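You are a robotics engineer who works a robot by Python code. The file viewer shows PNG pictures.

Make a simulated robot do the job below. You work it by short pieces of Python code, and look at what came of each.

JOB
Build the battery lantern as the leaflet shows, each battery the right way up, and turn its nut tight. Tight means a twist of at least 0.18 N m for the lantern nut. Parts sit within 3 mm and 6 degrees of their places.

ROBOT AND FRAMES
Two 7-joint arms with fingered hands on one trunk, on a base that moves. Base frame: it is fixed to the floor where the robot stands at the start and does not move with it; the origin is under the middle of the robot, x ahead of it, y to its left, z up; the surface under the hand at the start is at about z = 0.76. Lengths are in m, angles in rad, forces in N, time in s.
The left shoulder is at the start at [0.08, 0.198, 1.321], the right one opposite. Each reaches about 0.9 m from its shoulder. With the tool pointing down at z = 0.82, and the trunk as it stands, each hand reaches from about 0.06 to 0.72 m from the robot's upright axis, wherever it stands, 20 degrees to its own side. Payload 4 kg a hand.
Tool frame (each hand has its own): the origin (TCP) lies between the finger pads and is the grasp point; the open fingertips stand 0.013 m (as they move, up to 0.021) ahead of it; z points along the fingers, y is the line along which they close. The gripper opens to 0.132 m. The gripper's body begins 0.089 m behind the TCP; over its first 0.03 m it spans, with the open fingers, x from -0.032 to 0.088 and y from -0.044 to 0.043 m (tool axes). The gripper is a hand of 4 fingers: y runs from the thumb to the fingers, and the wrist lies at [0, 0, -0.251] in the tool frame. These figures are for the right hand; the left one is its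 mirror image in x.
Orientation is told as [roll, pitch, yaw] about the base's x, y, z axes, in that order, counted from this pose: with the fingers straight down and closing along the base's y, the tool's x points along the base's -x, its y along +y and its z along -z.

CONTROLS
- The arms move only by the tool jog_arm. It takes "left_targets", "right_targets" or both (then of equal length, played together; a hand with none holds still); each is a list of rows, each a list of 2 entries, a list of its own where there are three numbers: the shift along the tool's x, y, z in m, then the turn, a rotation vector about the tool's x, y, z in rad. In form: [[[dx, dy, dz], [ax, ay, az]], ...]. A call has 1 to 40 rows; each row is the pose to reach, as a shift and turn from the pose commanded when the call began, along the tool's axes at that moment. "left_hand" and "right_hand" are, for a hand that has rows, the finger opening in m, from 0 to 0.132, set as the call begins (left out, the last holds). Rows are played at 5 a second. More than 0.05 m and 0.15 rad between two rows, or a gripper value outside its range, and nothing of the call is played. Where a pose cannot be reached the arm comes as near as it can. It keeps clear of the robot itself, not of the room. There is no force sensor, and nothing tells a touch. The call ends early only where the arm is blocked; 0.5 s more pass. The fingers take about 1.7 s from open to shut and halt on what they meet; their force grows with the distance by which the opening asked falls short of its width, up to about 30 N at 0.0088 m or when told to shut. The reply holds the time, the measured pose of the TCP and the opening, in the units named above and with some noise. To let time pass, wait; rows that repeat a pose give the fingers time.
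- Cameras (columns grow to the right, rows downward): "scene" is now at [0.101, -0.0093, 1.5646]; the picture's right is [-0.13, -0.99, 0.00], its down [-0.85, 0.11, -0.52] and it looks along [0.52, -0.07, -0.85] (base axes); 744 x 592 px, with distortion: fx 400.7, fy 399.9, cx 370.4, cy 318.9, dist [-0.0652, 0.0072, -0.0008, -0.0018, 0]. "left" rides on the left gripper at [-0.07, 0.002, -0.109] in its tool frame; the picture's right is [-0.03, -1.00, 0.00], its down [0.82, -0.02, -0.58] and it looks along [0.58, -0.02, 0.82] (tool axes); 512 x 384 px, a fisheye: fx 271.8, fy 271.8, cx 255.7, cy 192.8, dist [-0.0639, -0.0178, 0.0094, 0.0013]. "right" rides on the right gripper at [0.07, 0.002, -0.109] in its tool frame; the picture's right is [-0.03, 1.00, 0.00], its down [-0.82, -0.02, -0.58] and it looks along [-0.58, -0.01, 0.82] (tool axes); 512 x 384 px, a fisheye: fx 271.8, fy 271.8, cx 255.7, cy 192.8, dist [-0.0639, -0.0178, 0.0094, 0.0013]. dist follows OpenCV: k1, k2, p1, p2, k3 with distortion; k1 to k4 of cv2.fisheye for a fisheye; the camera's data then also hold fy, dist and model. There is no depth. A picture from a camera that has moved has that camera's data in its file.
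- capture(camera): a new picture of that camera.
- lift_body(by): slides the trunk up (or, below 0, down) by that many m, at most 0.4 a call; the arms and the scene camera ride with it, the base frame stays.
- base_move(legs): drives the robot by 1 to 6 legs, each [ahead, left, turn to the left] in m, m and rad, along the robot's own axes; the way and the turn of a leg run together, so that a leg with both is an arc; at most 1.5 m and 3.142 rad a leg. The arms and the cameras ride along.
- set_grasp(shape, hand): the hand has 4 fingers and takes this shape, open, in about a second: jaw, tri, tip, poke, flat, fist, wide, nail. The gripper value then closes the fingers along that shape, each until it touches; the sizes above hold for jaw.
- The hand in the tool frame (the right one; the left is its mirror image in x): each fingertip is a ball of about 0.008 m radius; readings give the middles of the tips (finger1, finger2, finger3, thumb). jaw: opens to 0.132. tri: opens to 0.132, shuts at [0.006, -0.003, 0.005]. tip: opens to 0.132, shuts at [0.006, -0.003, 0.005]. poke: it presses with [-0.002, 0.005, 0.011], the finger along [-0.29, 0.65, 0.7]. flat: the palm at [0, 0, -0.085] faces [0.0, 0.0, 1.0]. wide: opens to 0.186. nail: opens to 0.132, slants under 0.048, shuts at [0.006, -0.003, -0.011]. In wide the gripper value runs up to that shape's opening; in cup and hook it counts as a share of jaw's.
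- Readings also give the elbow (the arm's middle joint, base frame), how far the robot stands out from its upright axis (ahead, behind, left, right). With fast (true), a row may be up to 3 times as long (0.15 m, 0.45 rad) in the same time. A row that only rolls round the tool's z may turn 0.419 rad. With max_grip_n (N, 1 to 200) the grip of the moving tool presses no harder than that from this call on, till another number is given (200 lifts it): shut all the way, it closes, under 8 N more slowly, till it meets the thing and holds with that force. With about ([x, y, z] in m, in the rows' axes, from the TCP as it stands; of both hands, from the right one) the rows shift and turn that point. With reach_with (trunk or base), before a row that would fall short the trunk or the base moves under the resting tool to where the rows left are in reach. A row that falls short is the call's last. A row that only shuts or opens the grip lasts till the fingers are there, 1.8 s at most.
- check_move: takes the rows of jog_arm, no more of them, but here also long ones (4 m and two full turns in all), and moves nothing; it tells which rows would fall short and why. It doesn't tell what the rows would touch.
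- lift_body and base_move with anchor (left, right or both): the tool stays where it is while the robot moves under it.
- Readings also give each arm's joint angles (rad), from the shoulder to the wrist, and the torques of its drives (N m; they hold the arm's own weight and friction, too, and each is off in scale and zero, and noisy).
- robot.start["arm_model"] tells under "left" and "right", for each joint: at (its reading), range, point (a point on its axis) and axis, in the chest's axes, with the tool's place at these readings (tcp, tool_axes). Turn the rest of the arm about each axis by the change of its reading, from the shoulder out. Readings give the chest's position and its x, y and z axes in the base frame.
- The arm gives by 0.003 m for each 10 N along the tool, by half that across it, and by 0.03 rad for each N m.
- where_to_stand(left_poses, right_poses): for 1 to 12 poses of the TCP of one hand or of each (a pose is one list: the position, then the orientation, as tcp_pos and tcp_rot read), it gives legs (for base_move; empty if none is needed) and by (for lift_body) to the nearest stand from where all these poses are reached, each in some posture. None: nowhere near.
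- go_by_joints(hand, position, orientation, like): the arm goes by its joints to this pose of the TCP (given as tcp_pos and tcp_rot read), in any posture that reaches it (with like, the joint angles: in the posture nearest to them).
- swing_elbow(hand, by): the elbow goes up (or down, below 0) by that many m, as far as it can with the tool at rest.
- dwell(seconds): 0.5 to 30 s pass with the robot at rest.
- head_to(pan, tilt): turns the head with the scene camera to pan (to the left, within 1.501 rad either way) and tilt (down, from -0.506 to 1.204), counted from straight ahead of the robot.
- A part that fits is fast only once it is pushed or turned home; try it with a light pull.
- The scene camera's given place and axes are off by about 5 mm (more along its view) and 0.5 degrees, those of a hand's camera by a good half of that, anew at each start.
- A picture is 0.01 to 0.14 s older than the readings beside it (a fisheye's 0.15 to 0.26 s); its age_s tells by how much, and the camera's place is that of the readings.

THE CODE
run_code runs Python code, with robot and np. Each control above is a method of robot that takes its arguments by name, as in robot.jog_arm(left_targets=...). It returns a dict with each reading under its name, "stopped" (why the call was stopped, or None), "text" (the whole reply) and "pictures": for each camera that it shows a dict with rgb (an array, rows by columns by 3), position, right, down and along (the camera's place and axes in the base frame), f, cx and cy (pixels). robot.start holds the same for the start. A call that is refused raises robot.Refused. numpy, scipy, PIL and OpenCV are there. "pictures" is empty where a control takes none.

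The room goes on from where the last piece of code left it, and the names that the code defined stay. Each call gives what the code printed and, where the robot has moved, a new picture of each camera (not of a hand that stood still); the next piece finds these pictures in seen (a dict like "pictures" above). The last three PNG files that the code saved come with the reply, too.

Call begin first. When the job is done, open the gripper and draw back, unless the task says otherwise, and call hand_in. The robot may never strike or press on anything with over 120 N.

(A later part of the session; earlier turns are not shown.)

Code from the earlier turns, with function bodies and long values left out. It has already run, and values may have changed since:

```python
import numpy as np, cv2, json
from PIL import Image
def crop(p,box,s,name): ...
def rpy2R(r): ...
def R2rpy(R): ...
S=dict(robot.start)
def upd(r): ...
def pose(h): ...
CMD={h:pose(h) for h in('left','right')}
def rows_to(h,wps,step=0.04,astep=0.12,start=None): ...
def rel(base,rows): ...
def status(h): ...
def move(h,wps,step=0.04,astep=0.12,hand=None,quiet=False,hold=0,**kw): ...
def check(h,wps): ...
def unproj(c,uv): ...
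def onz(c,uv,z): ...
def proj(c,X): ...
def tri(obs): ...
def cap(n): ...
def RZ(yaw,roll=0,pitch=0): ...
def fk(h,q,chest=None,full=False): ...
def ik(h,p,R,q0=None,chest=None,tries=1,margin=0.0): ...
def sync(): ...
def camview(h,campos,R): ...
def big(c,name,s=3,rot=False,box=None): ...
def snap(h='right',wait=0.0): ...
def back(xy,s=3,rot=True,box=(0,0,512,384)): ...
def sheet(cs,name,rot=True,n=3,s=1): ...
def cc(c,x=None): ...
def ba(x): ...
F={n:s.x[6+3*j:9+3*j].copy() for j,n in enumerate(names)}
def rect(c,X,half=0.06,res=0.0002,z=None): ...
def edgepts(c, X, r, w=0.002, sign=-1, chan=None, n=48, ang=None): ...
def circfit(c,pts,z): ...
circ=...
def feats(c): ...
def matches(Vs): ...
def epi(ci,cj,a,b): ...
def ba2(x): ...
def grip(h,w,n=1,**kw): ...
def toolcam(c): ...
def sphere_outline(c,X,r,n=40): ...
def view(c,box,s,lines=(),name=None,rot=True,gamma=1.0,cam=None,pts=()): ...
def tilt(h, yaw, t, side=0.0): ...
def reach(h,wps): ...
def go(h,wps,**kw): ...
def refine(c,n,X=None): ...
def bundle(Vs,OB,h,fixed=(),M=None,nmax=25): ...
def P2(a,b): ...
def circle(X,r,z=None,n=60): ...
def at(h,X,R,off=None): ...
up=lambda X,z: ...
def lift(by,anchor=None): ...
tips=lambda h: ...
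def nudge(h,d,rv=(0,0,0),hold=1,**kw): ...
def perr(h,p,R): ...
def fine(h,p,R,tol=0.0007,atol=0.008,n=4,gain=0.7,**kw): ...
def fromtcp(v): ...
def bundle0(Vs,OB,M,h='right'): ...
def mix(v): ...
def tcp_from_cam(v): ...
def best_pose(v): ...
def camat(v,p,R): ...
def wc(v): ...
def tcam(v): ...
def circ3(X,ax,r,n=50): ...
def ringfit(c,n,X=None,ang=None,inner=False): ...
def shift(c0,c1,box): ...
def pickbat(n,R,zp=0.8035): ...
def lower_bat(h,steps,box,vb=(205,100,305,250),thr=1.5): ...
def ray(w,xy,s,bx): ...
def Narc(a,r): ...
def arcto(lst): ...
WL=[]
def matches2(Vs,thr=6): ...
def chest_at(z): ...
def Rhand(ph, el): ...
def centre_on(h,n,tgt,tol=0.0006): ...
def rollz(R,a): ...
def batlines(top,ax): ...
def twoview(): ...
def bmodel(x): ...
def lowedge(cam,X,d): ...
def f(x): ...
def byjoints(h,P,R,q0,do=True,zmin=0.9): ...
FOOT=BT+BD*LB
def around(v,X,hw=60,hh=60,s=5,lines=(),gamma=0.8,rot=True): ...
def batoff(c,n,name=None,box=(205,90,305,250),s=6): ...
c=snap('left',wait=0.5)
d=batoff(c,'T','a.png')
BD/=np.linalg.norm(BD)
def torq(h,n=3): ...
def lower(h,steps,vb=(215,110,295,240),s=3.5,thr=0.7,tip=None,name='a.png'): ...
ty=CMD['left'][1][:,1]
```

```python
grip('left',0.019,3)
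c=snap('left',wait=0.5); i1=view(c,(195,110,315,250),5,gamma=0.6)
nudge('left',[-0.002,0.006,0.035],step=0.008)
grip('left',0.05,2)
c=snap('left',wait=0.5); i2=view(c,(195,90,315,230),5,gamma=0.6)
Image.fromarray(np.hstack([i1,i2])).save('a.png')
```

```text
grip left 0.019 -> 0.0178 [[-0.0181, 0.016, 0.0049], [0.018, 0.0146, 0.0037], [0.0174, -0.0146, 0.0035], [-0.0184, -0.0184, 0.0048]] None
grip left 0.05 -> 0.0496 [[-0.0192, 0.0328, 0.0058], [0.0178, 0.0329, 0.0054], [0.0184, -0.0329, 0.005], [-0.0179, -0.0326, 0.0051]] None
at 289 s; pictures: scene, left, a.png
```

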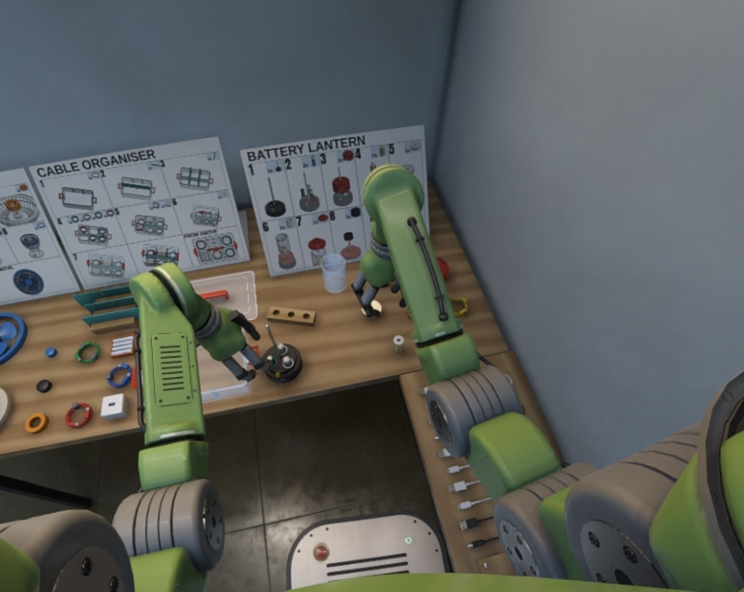

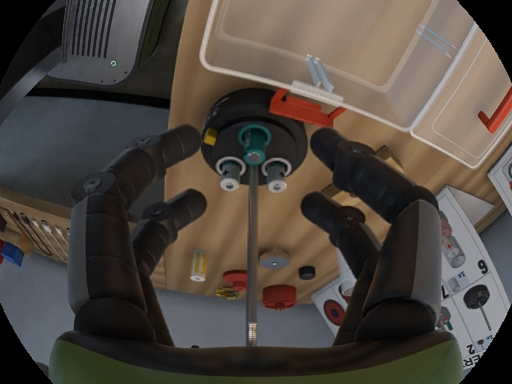

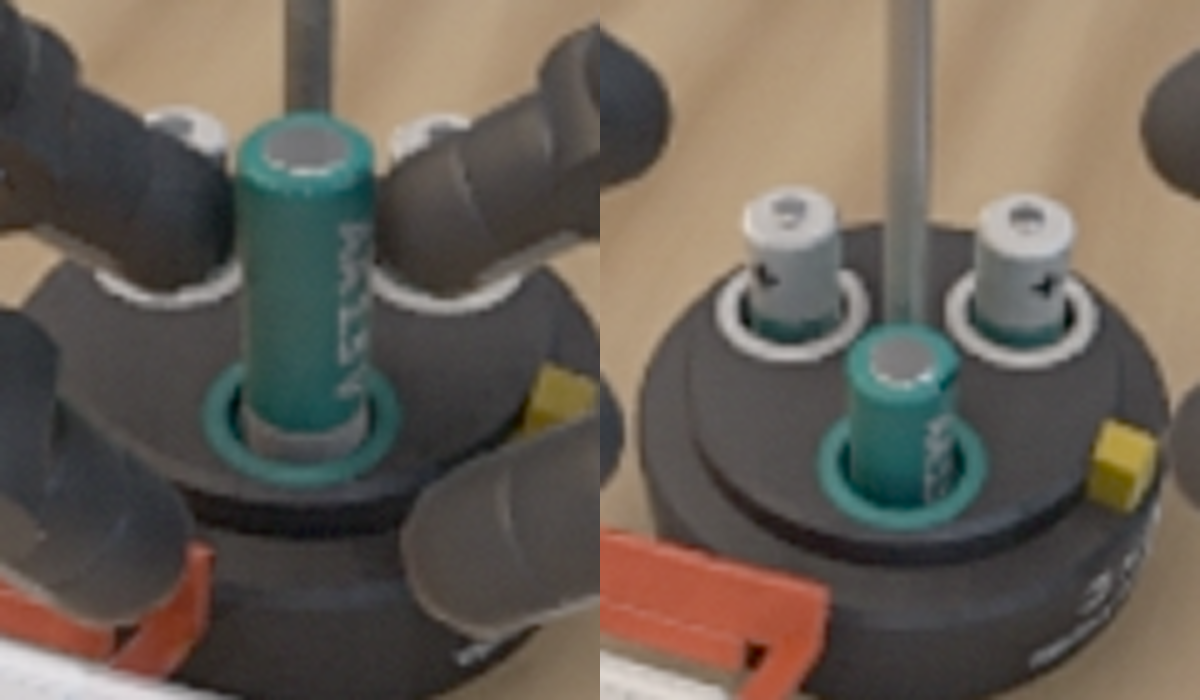

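```python
CB=c
go('left',[([0.50,0.24,0.92],tilt('left',2.1,0.2)),([0.54,0.36,0.97],RZ(2.4))])
TV=[]
grip('right',0.1)
for p,R in [([0.60,-0.16,0.92],tilt('right',-0.2,0.2)),([0.65,-0.15,0.90],tilt('right',-1.0,0.35)),([0.67,-0.16,0.92],tilt('right',-1.7,0.15)),([0.62,-0.21,0.90],tilt('right',0.15,0.45))]:
    if reach('right',[(p,R)]):
        move('right',[(p,R)]); TV.append(snap(wait=0.5)); print(S['stands out'])
Image.fromarray(np.hstack([around(v,[0.70,-0.24,0.79],55,65,3.5,gamma=0.7) for v in TV])).save('a.png')
```

```text
left pos [0.5395 0.3618 0.9698] rot [2.000e-03 2.000e-03 2.396e+00] w 0.0498 q [0.344, 0.082, 1.346, 0.489, 2.185, 2.468, -0.478] t 290.7
   err mm [-0.5  1.8 -0.2] ang 0.005
grip right 0.1 -> 0.1001 [[0.0182, 0.0569, 0.0059], [-0.018, 0.0586, 0.0049], [-0.0178, -0.0574, 0.0061], [0.018, -0.058, 0.006]] None
right pos [ 0.6004 -0.1603  0.9179] rot [-0.001 -0.201 -0.203] w 0.1001 q [-0.099, 0.222, 0.585, 1.236, 0.81, -2.346, -0.421] t 295.1
   err mm [ 0.4 -0.3 -2.1] ang 0.003
[0.642, 0.275, 0.432, 0.275]
right pos [ 0.6505 -0.1513  0.8976] rot [-0.004 -0.347 -0.998] w 0.1001 q [-0.222, 0.473, 0.443, 0.927, 0.396, -2.115, 0.307] t 298.0
   err mm [ 0.5 -1.3 -2.4] ang 0.005
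[0.726, 0.275, 0.432, 0.278]
right pos [ 0.6706 -0.162   0.9193] rot [-0.004 -0.155 -1.702] w 0.1001 q [-0.124, 0.813, 0.37, 0.525, 0.609, -2.175, 0.993] t 300.7
   err mm [ 0.6 -2.  -0.7] ang 0.007
[0.749, 0.275, 0.432, 0.275]
right pos [ 0.6184 -0.2118  0.8993] rot [-0.003 -0.445  0.147] w 0.1001 q [0.068, 0.08, 0.543, 1.401, 0.717, -1.93, -1.14] t 304.9
   err mm [-1.6 -1.8 -0.7] ang 0.007
[0.659, 0.275, 0.431, 0.292]
at 305 s; pictures: scene, right, left, a.png
```

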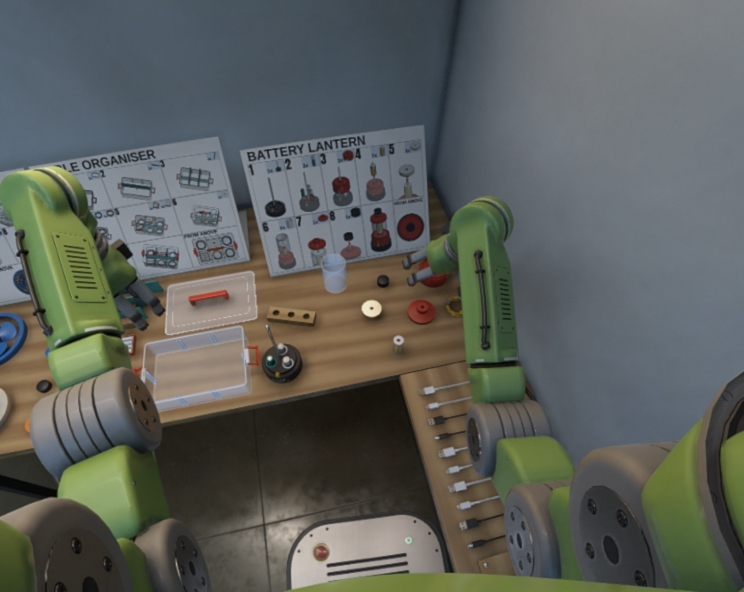

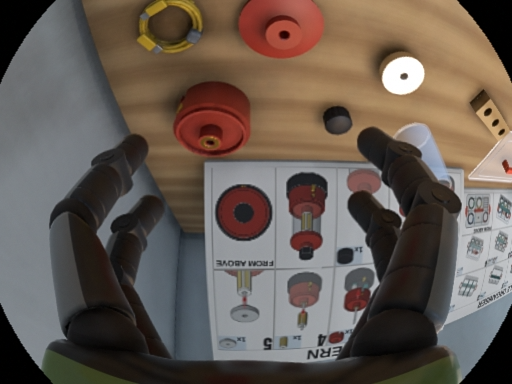

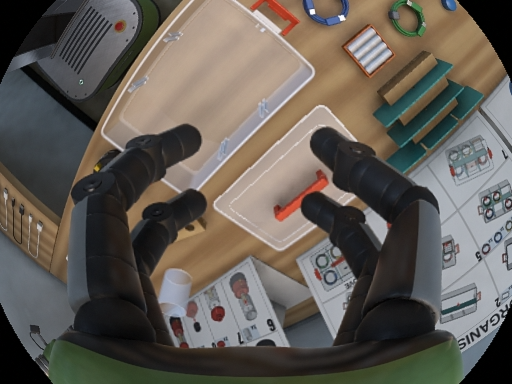

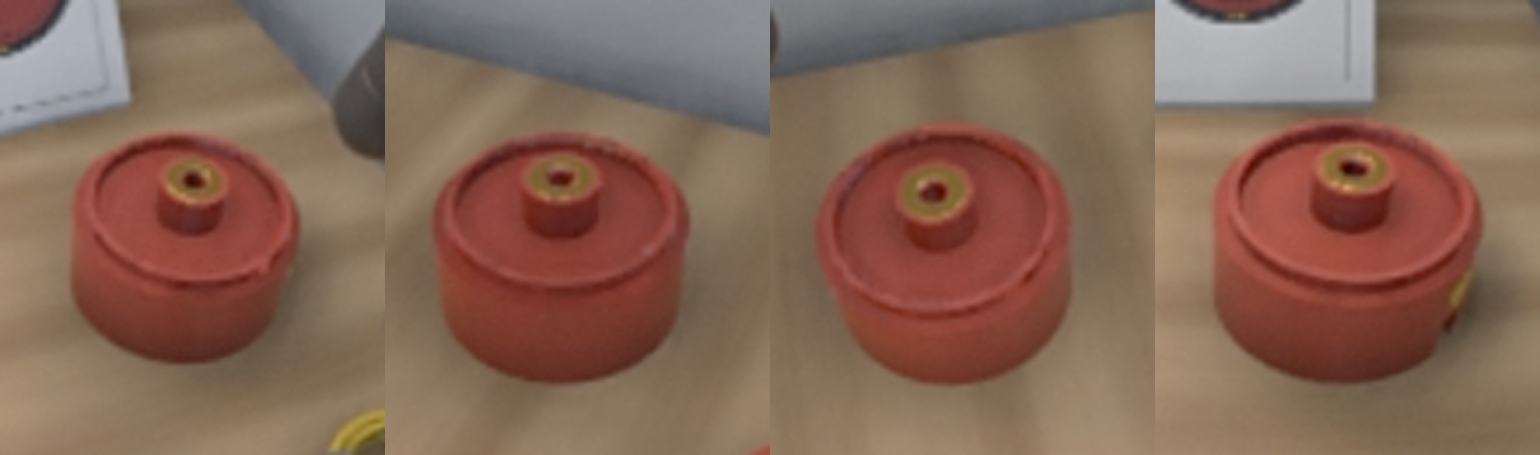

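```python
def boxaround(v,X,hw,hh):
    u_,v_=np.round(proj(wc(v),X)).astype(int); u_=int(np.clip(u_,hw,512-hw)); v_=int(np.clip(v_,hh,384-hh)); return (u_-hw,v_-hh,u_+hw,v_+hh)
pp=[(195,179),(561-385,177),(933-770,191),(1355-1155,167)]
Xk,e=tri([(wc(v),back(a,3.5,True,boxaround(v,[0.70,-0.24,0.79],55,65))) for v,a in zip(TV,pp)]); print(Xk,e)
wallp=[onz(wc(v),back(a,3.5,True,boxaround(v,[0.70,-0.24,0.79],55,65)),0.76) for v,a in[(TV[1],(0,40)),(TV[1],(384,135)),(TV[2],(0,78)),(TV[2],(384,10))]]; print(np.round(wallp,3))
ZT=Xk[2]
def tanklines(X,z0=0.76): return [circle(X,0.01,z0+ZT-0.76),circle(X,0.036,z0+0.033),circle(X,0.036,z0),circle(X,0.031,z0+0.037),circle(X,0.0035,z0+ZT-0.76)]
ims=[around(v,[0.70,-0.24,0.785],45,50,8,tanklines(Xk),gamma=0.7) for v in TV]
Image.fromarray(np.vstack([np.hstack(ims[:2]),np.hstack(ims[2:])])).save('a.png')
```

```text
[ 0.70579453 -0.24110573  0.80477144] [array([0.2, 0.2]), array([0. , 0.6]), array([-0.2, -0.3]), array([-0.1, -0.5])]
[[ 0.847 -0.328  0.76 ]
 [ 0.678 -0.348  0.76 ]
 [ 0.772 -0.34   0.76 ]
 [ 0.62  -0.354  0.76 ]]
at 305 s; pictures: a.png
```

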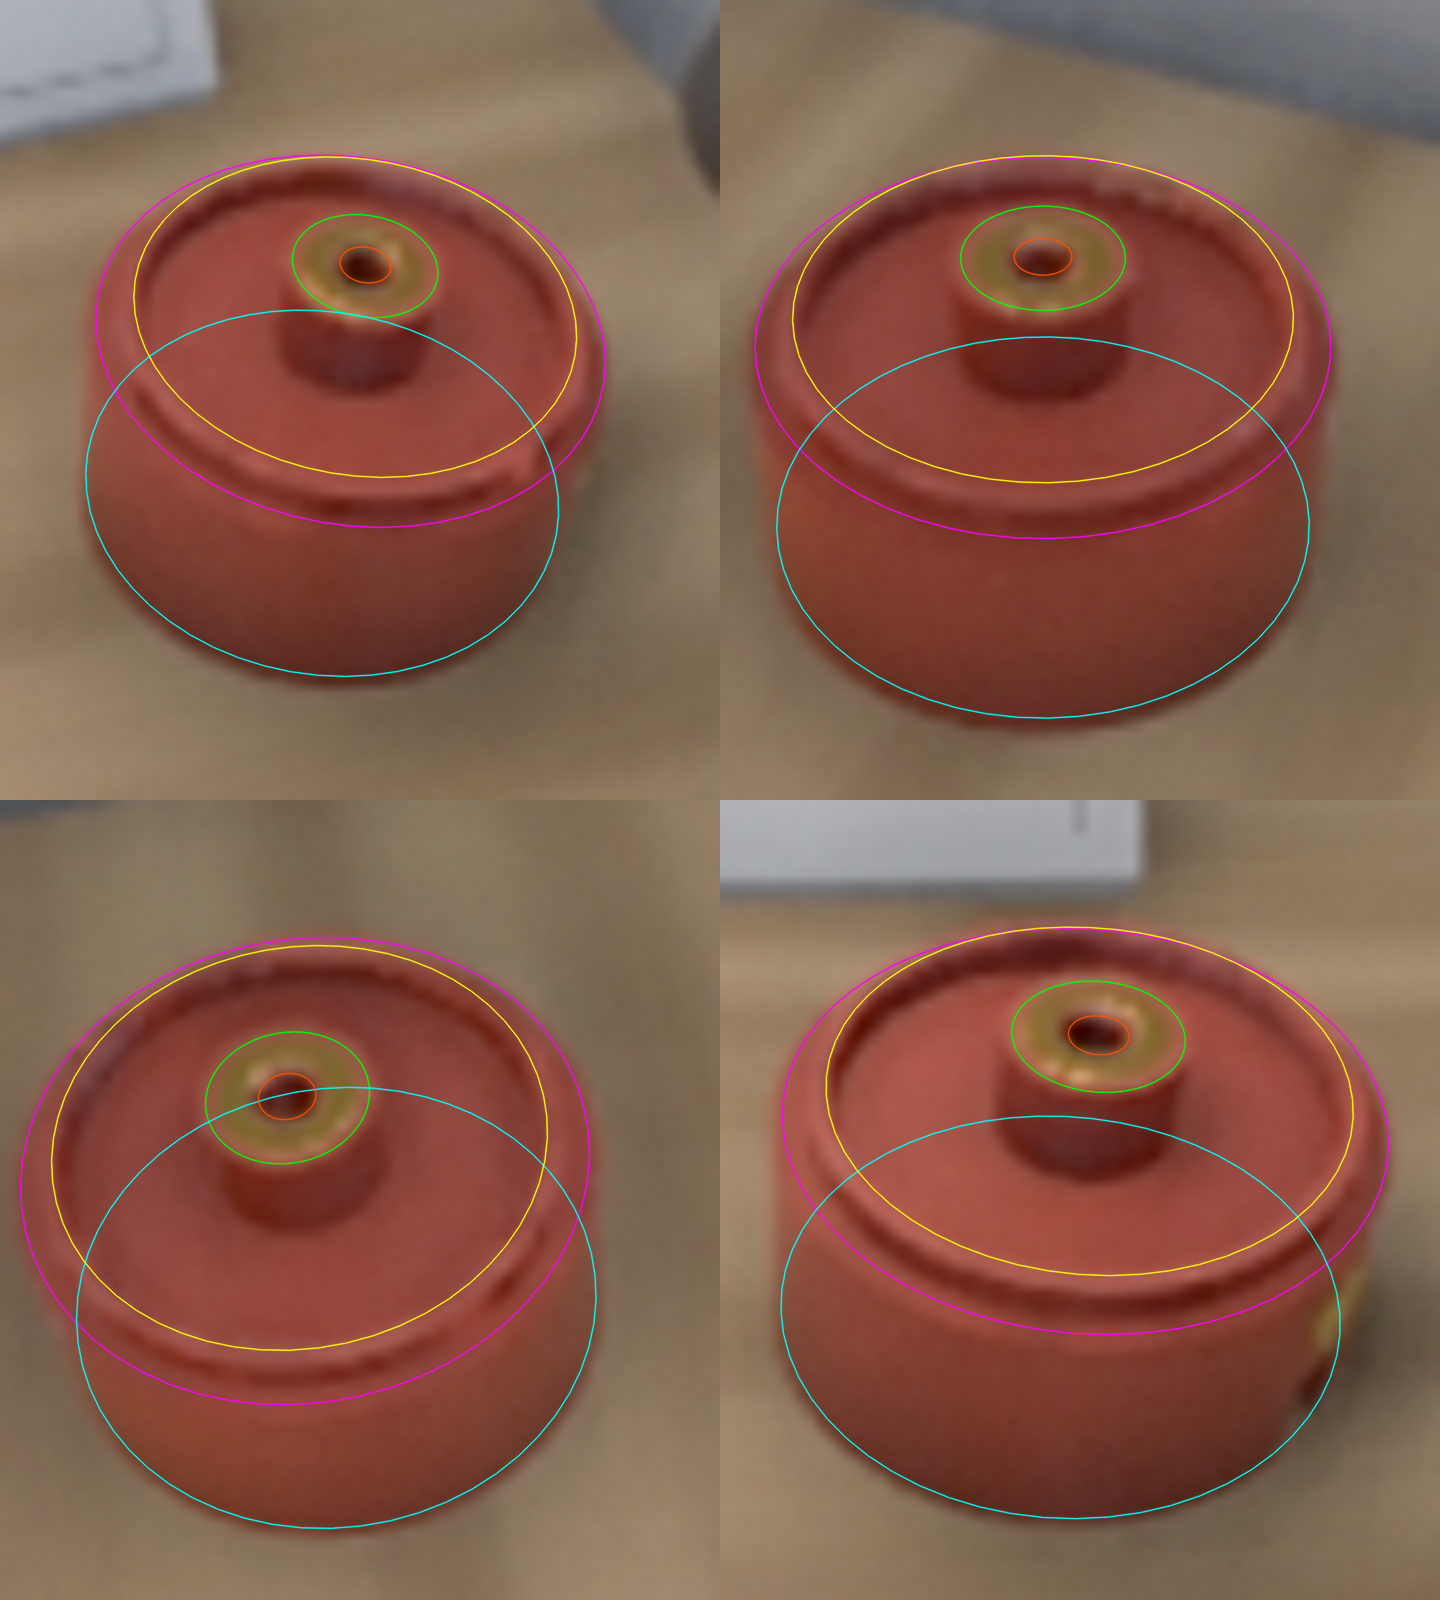

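```python
G0=np.array([0,0,0.005])
def tanklines(X,z0=0.7595): return [circle(X,0.011,z0+0.045),circle(X,0.037,z0+0.032),circle(X,0.037,z0),circle(X,0.032,z0+0.036),circle(X,0.0035,z0+0.045)]
R1=tilt('right',-0.17,0.26)
go('right',[at('right',up(Xk,0.86),R1,G0)],hand=0.092)
fine('right',*at('right',up(Xk,0.780),R1,G0),step=0.015,n=2)
c=snap(wait=0.5); print(S['stands out'])
view(c,(120,110,390,290),5,tanklines(Xk)+[sphere_outline(wc(c),x,0.008) for x in tips('right')],'a.png',cam=wc(c),gamma=0.7);
```

```text
right pos [ 0.705  -0.2427  0.8625] rot [-0.005 -0.253 -0.166] w 0.0872 q [0.059, 0.621, 0.295, 0.806, 0.515, -1.768, -0.916] t 306.6
   err mm [ 0.5 -1.8 -2.3] ang 0.009
right fine err [ 0.6 -0.2  0.1] [3. 1. 6.] q [0.063, 0.717, 0.106, 0.653, 0.391, -1.44, -1.049] n 1
[0.743, 0.275, 0.431, 0.317]
at 310 s; pictures: scene, right, a.png
```

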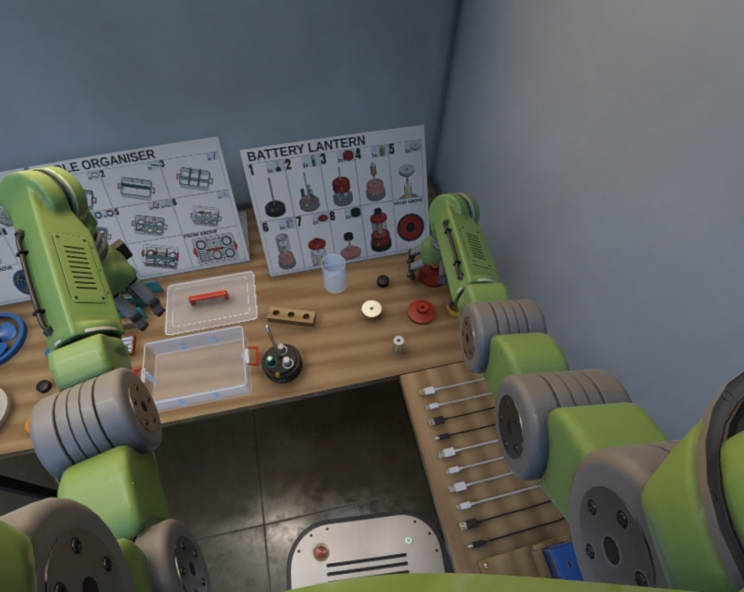

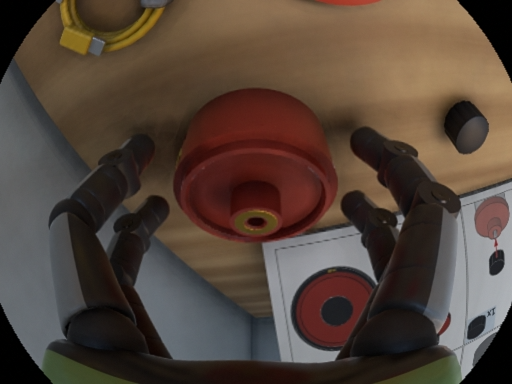

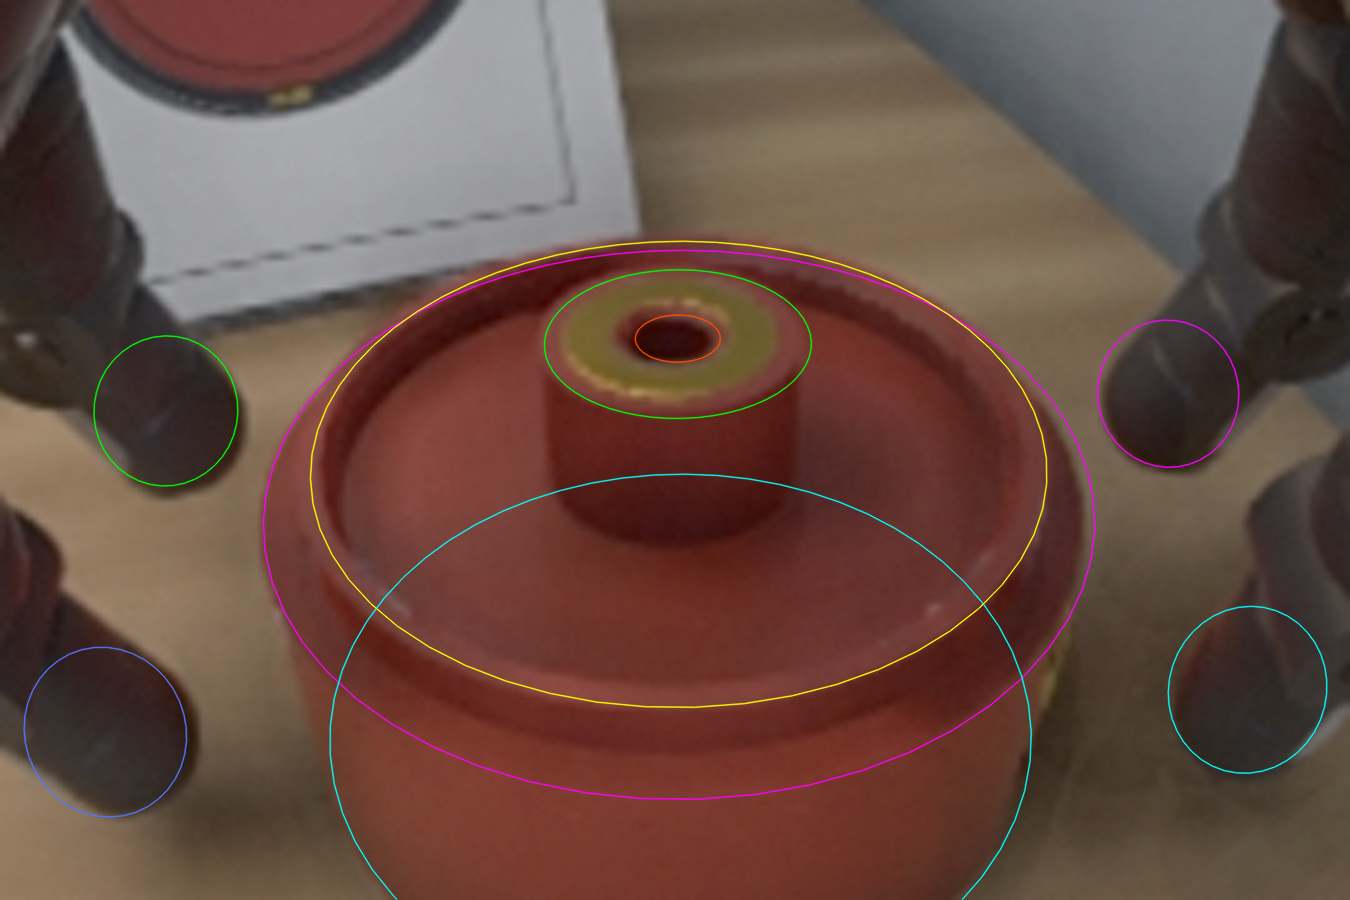

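```python
grip('right',0.0,3,max_grip_n=12)
c0=snap(wait=0.5)
nudge('right',[0,0,0.02],step=0.007)
c1=snap(wait=0.5); print(S['right_width'],S['right_fingertips'],shift(c0,c1,(235,205,278,238)))
Xi=np.array([0.525,-0.005,0.78]); R2=tilt('right',-0.17-0.85,0.26)
print(check('right',[at('right',up(Xk,0.88),R1,G0),at('right',up(Xi,0.88),R2,G0),at('right',up(Xi,0.78),R2,G0)]))
p,R=at('right',up(Xi,0.78),R2,G0); print('cam',p+R@[0.07,0,-0.109],'knuckles',[(p+R@[x,y,-0.035]).round(3) for x in(-.018,.018) for y in(-.08,.08)])
```

```text
grip right 0.0 -> 0.061 [[0.0186, 0.0386, 0.0045], [-0.0184, 0.037, 0.0055], [-0.0171, -0.0391, 0.0049], [0.0189, -0.0386, 0.005]] None
0.061 [[0.0186, 0.0386, 0.0045], [-0.0184, 0.037, 0.0055], [-0.0171, -0.0391, 0.0049], [0.0189, -0.0386, 0.005]] (0.25, -0.25, 0.98)
every row is in reach
right fingertips at the last pose, as now bent (base frame): [[0.547, 0.029, 0.776], [0.564, -0.001, 0.785], [0.5, -0.041, 0.785], [0.481, -0.01, 0.776]]
cam [0.47425733 0.07761569 0.87217282] knuckles [array([ 0.461, -0.053,  0.823]), array([0.597, 0.031, 0.823]), array([ 0.442, -0.023,  0.814]), array([0.579, 0.06 , 0.814])]
at 314 s; pictures: scene, right
```

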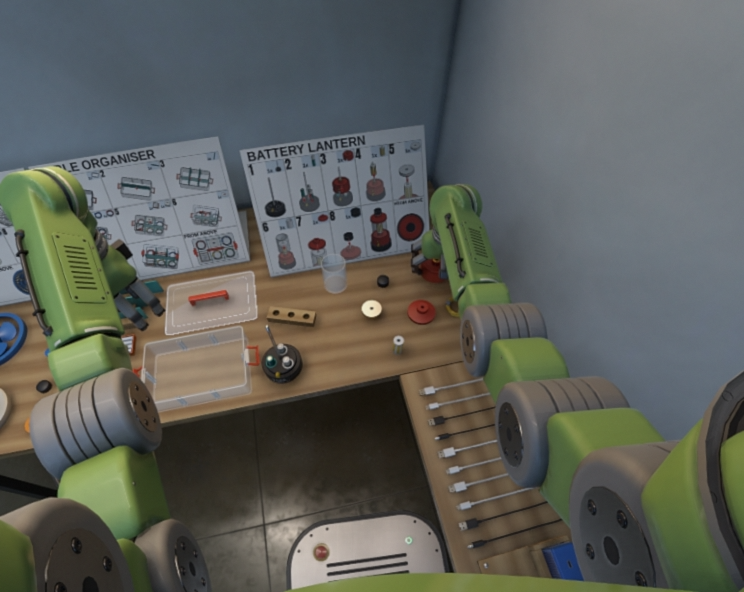

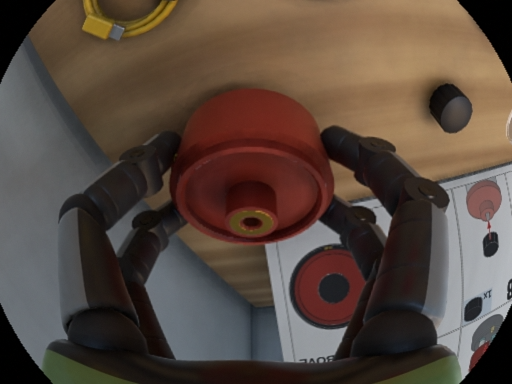

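```python
Xi=np.array([0.525,-0.012,0.78])
go('right',[at('right',up(Xk,0.875),R1,G0),at('right',up(Xi,0.875),R2,G0),at('right',up(Xi,0.79),R2,G0)],step=0.03)
lower('right',[(0,0,-0.005),(0,0,-0.003),(0,0,-0.002),(0,0,-0.0015)],vb=(160,60,350,260),s=1.5,tip=G0)
```

```text
right pos [ 0.5233 -0.0119  0.7955] rot [ 0.005 -0.257 -1.015] w 0.0605 q [-0.529, 0.154, 0.574, 0.969, 0.442, -2.07, 0.644] t 318.5
   err mm [-1.  -1.   0.7] ang 0.008
[ 0.5251 -0.0126  0.7862] dT [-0.03 -0.05 -0.04 -0.11  0.02  0.01  0.01] (array([-0. , -1.1,  1.2]), array([ 5., -3.,  6.]))
[ 0.5246 -0.0121  0.7831] dT [-0.02  0.11 -0.12 -0.07  0.01 -0.02  0.  ] (array([-0.7, -1.2,  1.7]), array([ 5., -3.,  6.]))
[ 0.5236 -0.0129  0.7806] dT [-0.05  0.08 -0.09 -0.18  0.03  0.01  0.01] (array([-1.8, -0.7,  0.4]), array([ 5., -3.,  6.]))
[ 0.5245 -0.0121  0.78  ] dT [-0.2  -1.41 -0.88 -0.6   0.32  0.07  0.01] (array([-1.3,  0.6,  1.6]), array([ 6., -2.,  6.]))
CONTACT
at 325 s; pictures: scene, right, a.png
```

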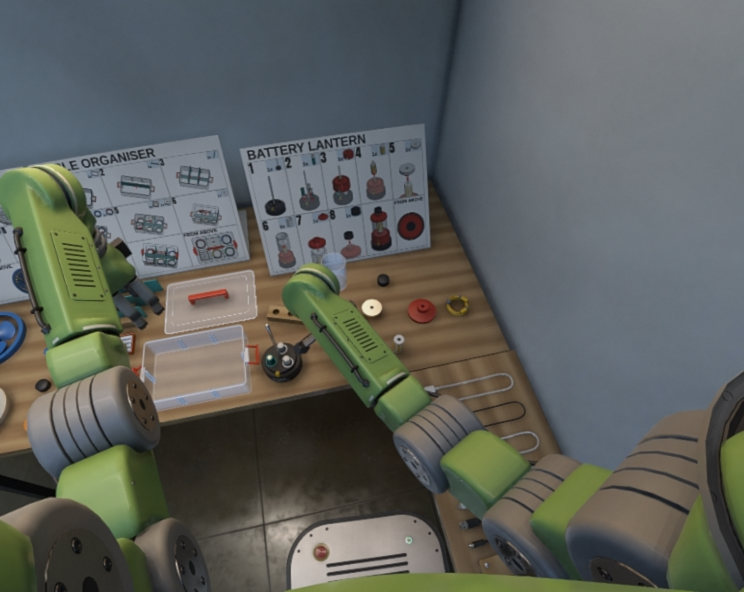

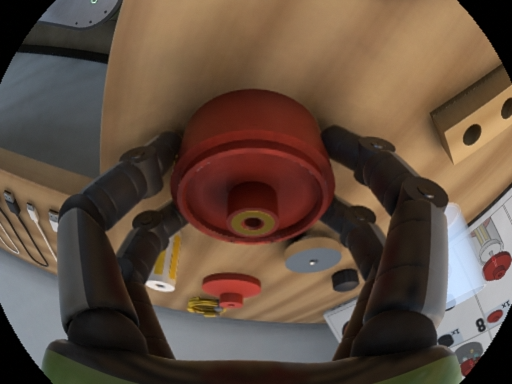

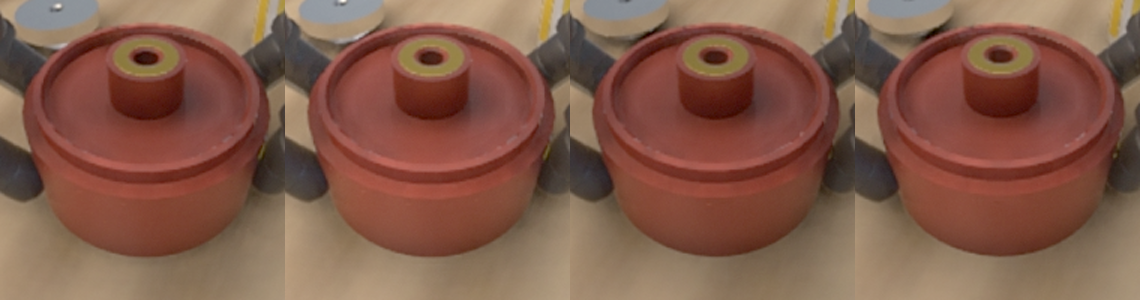

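```python
grip('right',0.092,3)
go('right',[at('right',up(Xi,0.87),R2,G0)],step=0.02)
KV=[]
for p,R in [([0.50,0.01,0.88],tilt('right',0.1,0.45)),([0.48,0.075,0.875],tilt('right',0.3,0.6))][:1]:
    go('right',[(p,R)],hand=0.11); KV.append(snap(wait=0.5))
big(KV[0],'a.png',3,True)
```

```text
grip right 0.092 -> 0.0915 [[0.0177, 0.0537, 0.005], [-0.0179, 0.0535, 0.0062], [-0.0185, -0.0544, 0.0049], [0.0185, -0.0538, 0.006]] None
right pos [ 0.5226 -0.0116  0.8766] rot [ 0.005 -0.257 -1.015] w 0.0916 q [-0.532, 0.096, 0.801, 0.986, 0.618, -2.365, 0.782] t 328.8
   err mm [-1.7 -0.7  1.8] ang 0.008
right pos [0.4989 0.0084 0.8804] rot [ 0.004 -0.452  0.103] w 0.1107 q [-0.562, -0.227, 0.707, 1.534, 0.445, -1.951, -0.524] t 331.3
   err mm [-1.1 -1.6  0.4] ang 0.006
at 332 s; pictures: scene, right, a.png
```

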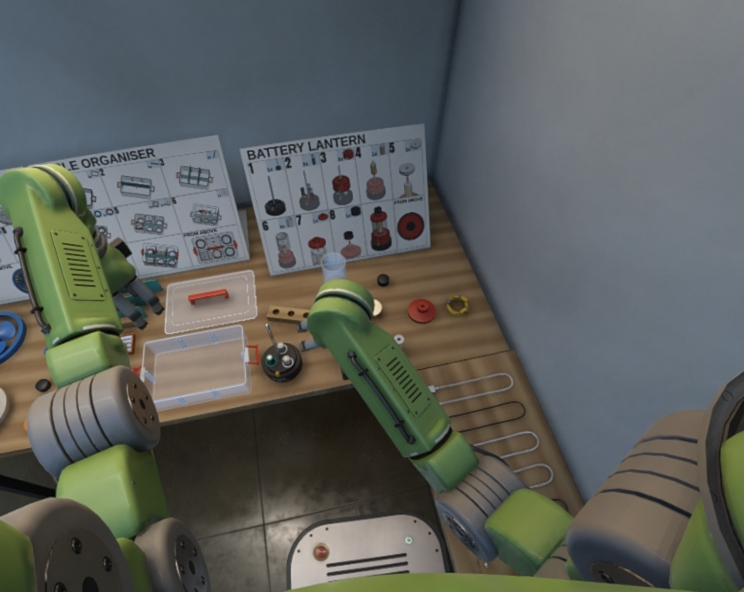

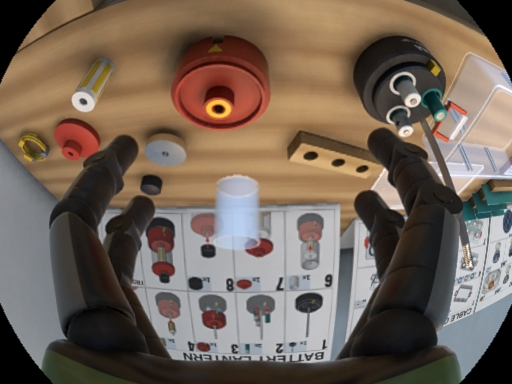

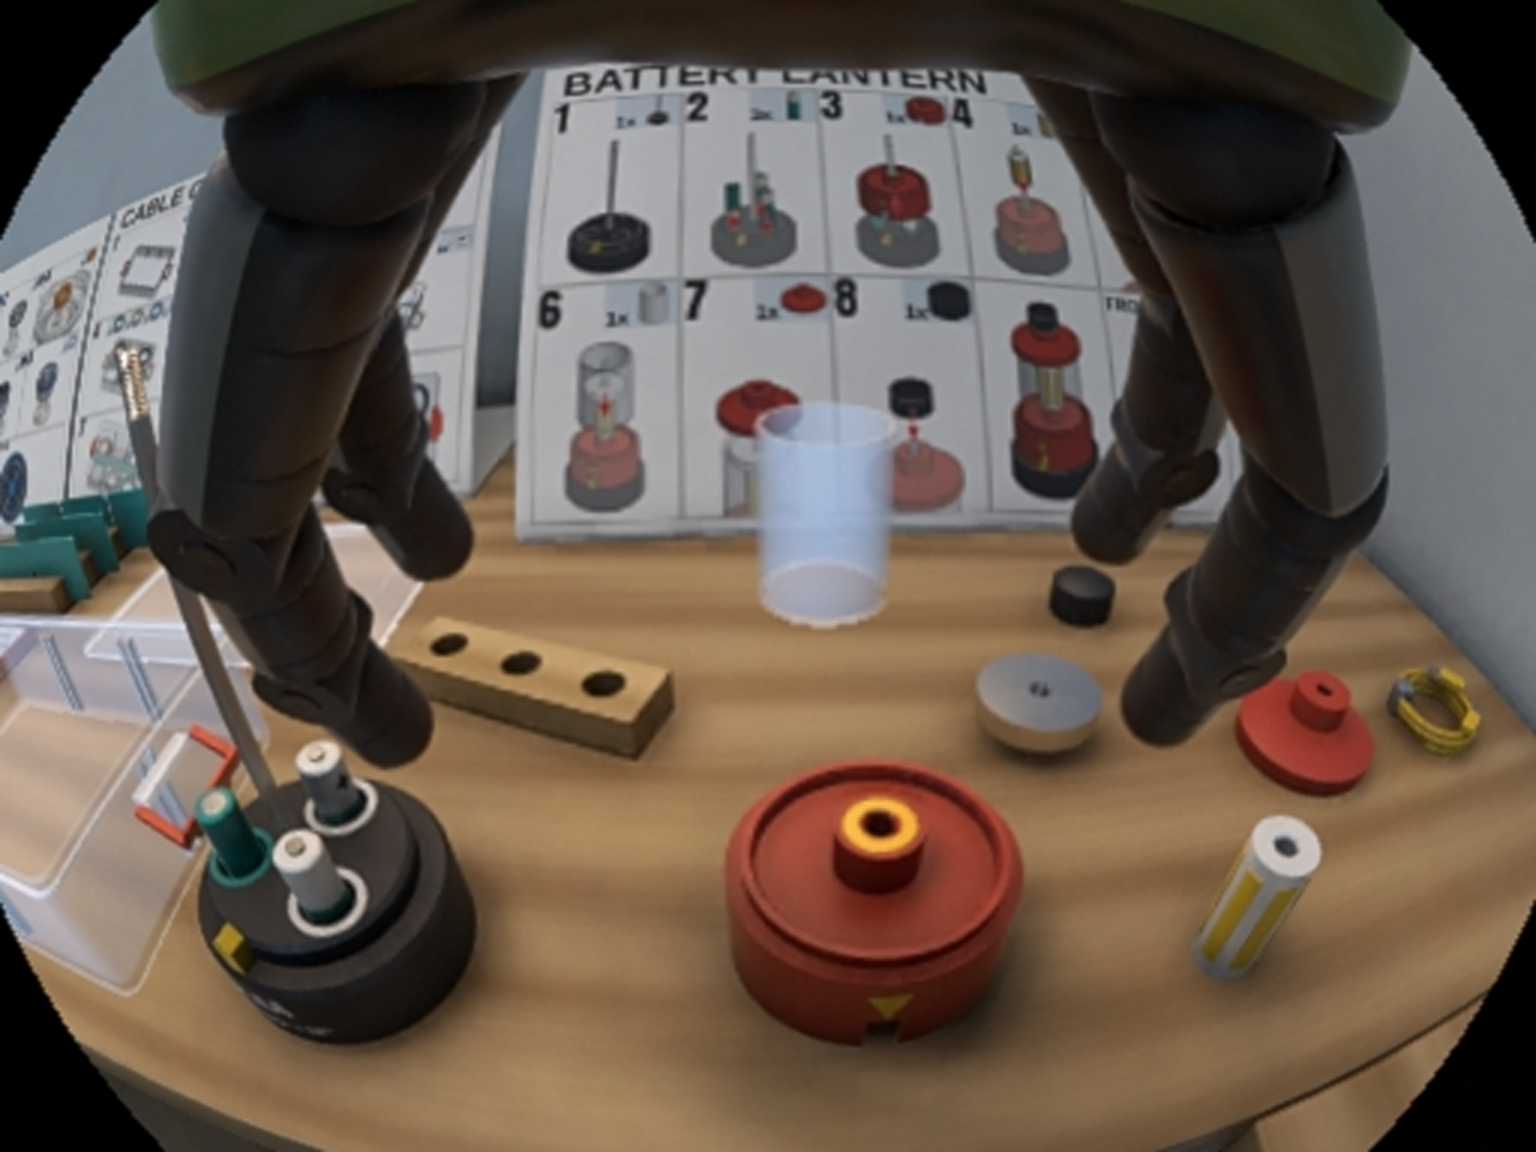

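```python
v=KV[0]; w=wc(v); wl=wc(CB); bxl=(195,90,315,230)
for n,a,b in[('T',(217,802),(302,360)),('B',(297,846),(426,218)),('A',(319,755),(189,210))]:
    print(n,tri([(w,back(a)),(wl,back(b,5,True,bxl))]))
Xt_=onz(w,back((881,823)),0.8045); print('tank',Xt_)
def unroll(v,X,r,z0,z1,a0,a1,res=0.0001,cam=None):
    cam=cam or wc(v); A_=np.radians(np.arange(a0,a1,np.degrees(res/r))); Z=np.arange(z1,z0,-res)
    aa,zz=np.meshgrid(A_,Z); Pn=np.stack([X[0]+r*np.cos(aa),X[1]+r*np.sin(aa),zz],-1)
    uv=proj(cam,Pn.reshape(-1,3)).reshape(*aa.shape,2).astype(np.float32)
    im=cv2.remap(v['rgb'],uv[...,0],uv[...,1],cv2.INTER_CUBIC); im=(255*(im/255.)**0.6).astype(np.uint8)
    for a in range(int(np.ceil(a0/5)*5),int(a1),5):
        x=int(np.radians(a-a0)*r/res); cv2.line(im,(x,0),(x,12),(0,255,0),1)
        if a%10==0: cv2.putText(im,str(a),(x-14,28),0,0.45,(0,255,0),1)
    return im
Image.fromarray(unroll(v,Xt_,0.037,0.752,0.795,140,220,0.00006)).save('a.png')
C=np.array([0.4985,0.1343,0.797])
ims=[]
for vv in(WL[3],WL[6],CB):
    X=ringfit(wc(vv),'T')[0]; Cc=C+(X-F['T'])*[1,1,0]
    im=rect(wc(vv),up(Cc,0.800),0.05,0.0002); im=(255*(im/255.)**0.6).astype(np.uint8)
    for a in(165,170,175): cv2.line(im,(int(250-210*np.sin(np.radians(a))),int(250-210*np.cos(np.radians(a)))),(int(250-245*np.sin(np.radians(a))),int(250-245*np.cos(np.radians(a)))),(0,255,0),1)
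    cv2.drawMarker(im,(250,250),(0,255,0)); ims.append(im)
Image.fromarray(np.hstack(ims)).save('b.png')
print('key dir from wells',np.degrees(np.arctan2(*(((F['T']+np.array([0.485,0.1194,0]))/2-C)[1::-1]))))
```

```text
T (array([0.49192341, 0.15297899, 0.81685786]), [array([ 0.4, -1. ]), array([1.1, 1. ])])
B (array([0.48562993, 0.11963743, 0.81672492]), [array([ 0.3, -0.9]), array([0.7, 0.7])])
A (array([0.51806703, 0.13082544, 0.81634781]), [array([ 0.1, -0.5]), array([0.4, 0.5])])
tank [ 0.52539596 -0.01237809  0.8045    ]
key dir from wells 166.02827877902504
at 332 s; pictures: a.png, b.png
```

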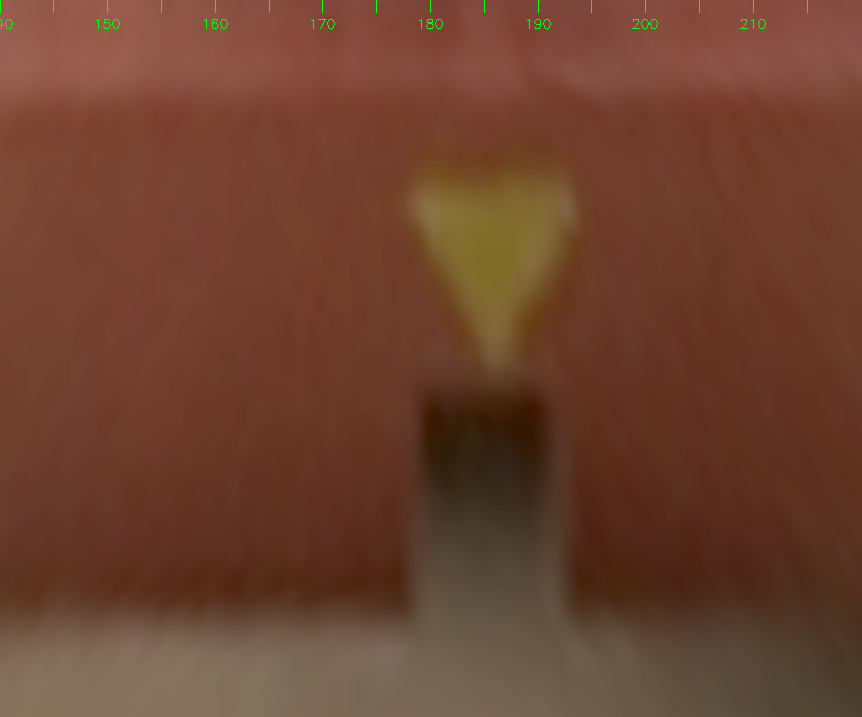

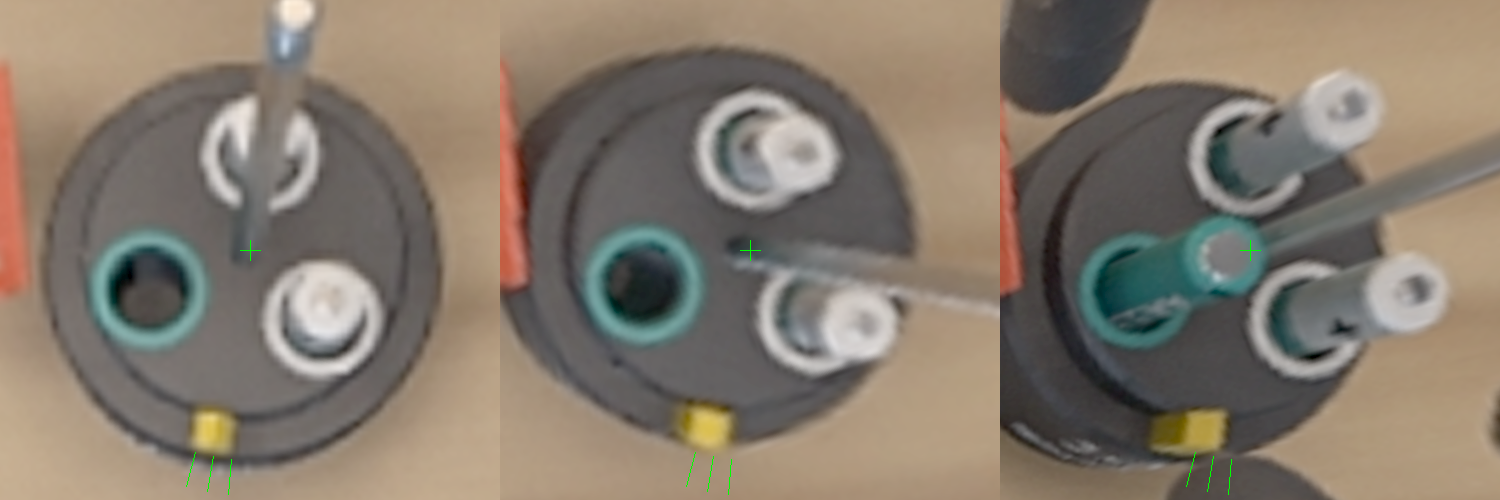

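```python
lift(0.09)
go('left',[([0.52,0.26,1.07],RZ(2.4))])
qb=byjoints('left',[0.55,0.28,1.03],tilt('left',2.2,0.6),[0.3,-0.3,1.2,0.8,0.8,-1.8,-1.8],do=False)
qb=byjoints('left',[0.55,0.28,1.03],tilt('left',2.2,0.6),[0.3,-0.3,1.2,0.8,0.8,-1.8,1.8],do=False)
```

```text
lift None [0.0031, 0.0005, 1.3924] [-0.805, 0.035]
left pos [0.5379 0.3615 1.0583] rot [4.000e-03 2.000e-03 2.396e+00] w 0.0498 q [0.344, 0.087, 1.377, 0.445, 2.19, 2.461, -0.471] t 333.8
right pos [0.4984 0.0095 0.9705] rot [ 0.004 -0.452  0.103] w 0.1107 q [-0.562, -0.222, 0.705, 1.539, 0.452, -1.965, -0.517] t 333.8
left pos [0.5212 0.2582 1.0703] rot [-6.000e-03  1.000e-03  2.405e+00] w 0.0498 q [0.134, -0.145, 1.564, 0.559, 2.086, 2.585, -0.353] t 334.9
   err mm [ 1.2 -1.8  0.3] ang 0.008
goal [ 0.47 -0.22  1.34  0.74  1.33 -2.12 -2.12] 0.0
box [0.446 0.178 1.03 ] [0.757 0.557 1.431]
goal [ 0.62 -0.4   1.66  0.03  1.34 -1.41  3.  ] 0.1603
box [0.44  0.2   0.915] [0.699 0.576 1.269]
at 335 s; pictures: scene, right, left
```

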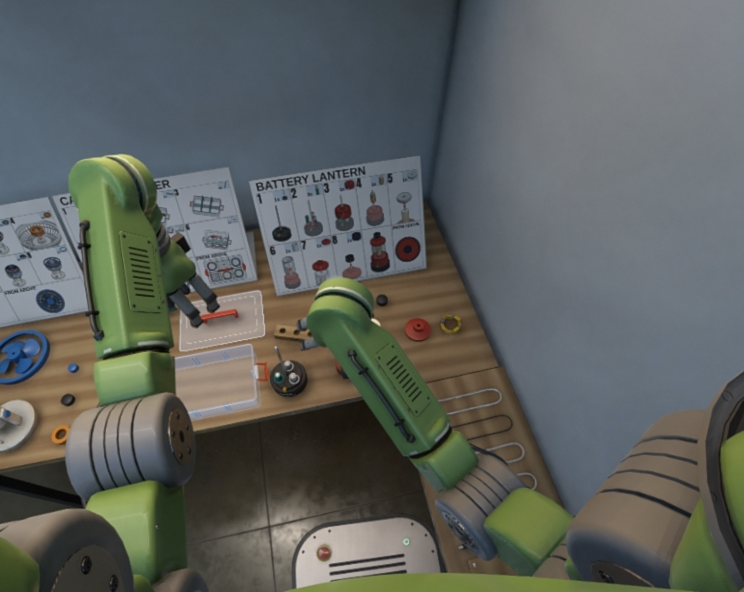

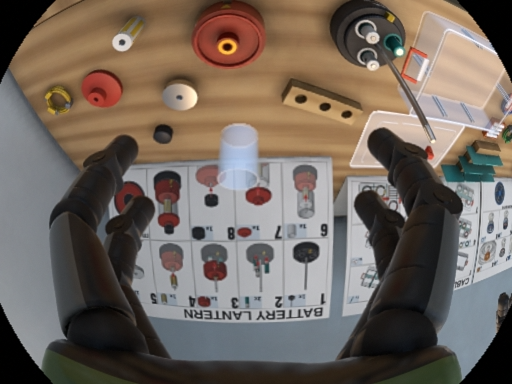

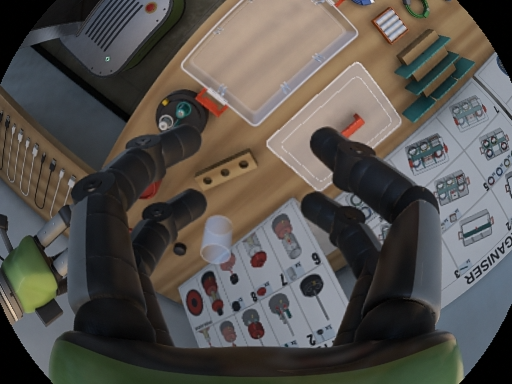

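```python
try: qb=byjoints('left',[0.55,0.28,1.03],tilt('left',2.2,0.6),[0.3,-0.3,1.2,0.8,0.8,-1.8,-1.8])
except robot.Refused as e:
    print('refused',e)
    qb=byjoints('left',[0.62,0.28,1.15],tilt('left',2.6,1.0),[0.3,-0.3,1.2,0.8,0.8,-1.2,-1.8])
TL=0.47; H2=np.radians(47); Hp=H2+np.radians(170-185.5)
R3=tilt('right',H2,TL); R4=tilt('right',Hp,TL)
ROD=np.array([0.4987,0.1345,0.928])
print(check('right',[at('right',up(Xt_,0.86),R3,G0),at('right',up(Xt_,0.779),R3,G0),at('right',up(Xt_,0.96),R3,G0),at('right',up(ROD,0.96),R4,G0),at('right',up(ROD,0.81),R4,G0)]))
```

```text
goal [ 0.47 -0.22  1.34  0.74  1.33 -2.12 -2.12] 0.0
box [0.446 0.178 1.03 ] [0.757 0.557 1.431]
None
left pos [0.5503 0.28   1.0302] rot [1.000e-03 6.050e-01 2.201e+00] w 0.0497 q [0.473, -0.25, 1.459, 0.642, 1.333, -2.124, -2.124] t 341.3
every row is in reach
right fingertips at the last pose, as now bent (base frame): [[0.453, 0.18, 0.801], [0.481, 0.196, 0.817], [0.546, 0.089, 0.818], [0.518, 0.072, 0.801]]
at 341 s; pictures: scene, left
```

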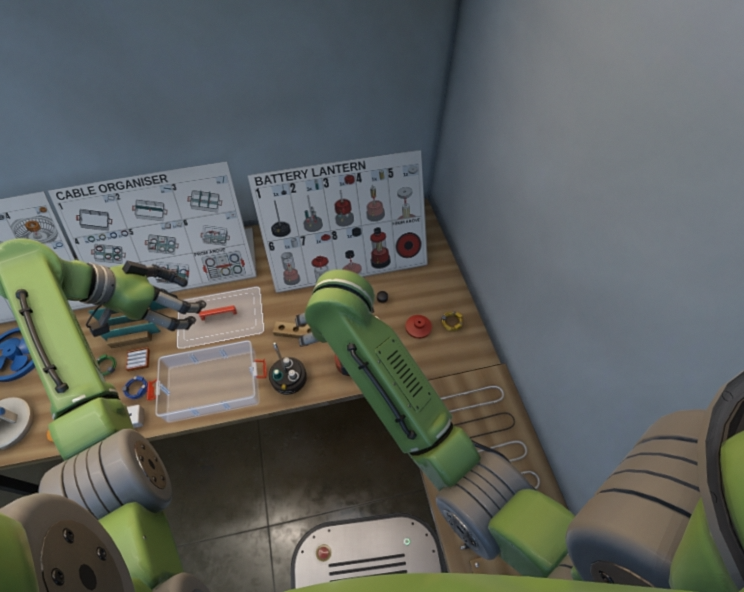

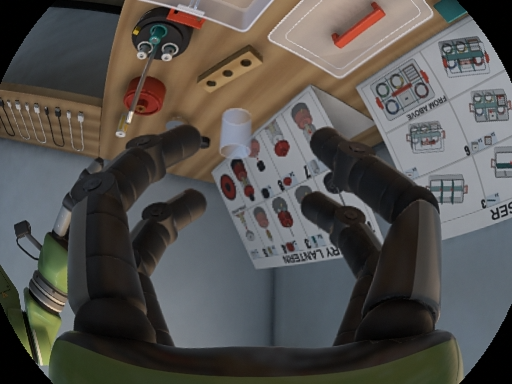

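```python
go('right',[at('right',up(Xt_,0.88),R3,G0)],hand=0.09)
fine('right',*at('right',up(Xt_,0.83),R3,G0),step=0.02,n=1)
fine('right',*at('right',up(Xt_,0.7795),R3,G0),step=0.012,n=2)
c0=snap(wait=0.5)
circ['brass']=(0.0088,-1,[0,1,-1],0.002); F['brass']=Xt_
print(refine(wc(c0),'brass'))
view(c0,(120,60,390,270),5,tanklines(Xt_)+[sphere_outline(wc(c0),x,0.008) for x in tips('right')],'a.png',cam=wc(c0),gamma=0.7);
```

```text
right pos [ 0.5248 -0.0142  0.8856] rot [-0.003 -0.47   0.823] w 0.0872 q [-0.267, -0.182, 0.616, 1.372, 0.752, -1.681, -1.609] t 342.9
   err mm [ 0.9 -0.2  1.1] ang 0.003
right fine err [ 0.1  0.  -0.7] [-1.  0. -3.] q [-0.269, -0.143, 0.513, 1.295, 0.684, -1.501, -1.71] n 0
right fine err [-0.5  0.4  0.1] [-3.  1. -3.] q [-0.271, -0.08, 0.408, 1.19, 0.634, -1.321, -1.813] n 0
(array([ 0.52418235, -0.0114537 ,  0.8045    ]), np.float64(0.009021550987657325), np.float64(0.0002182960006270069), 48)
at 346 s; pictures: scene, right, a.png
```

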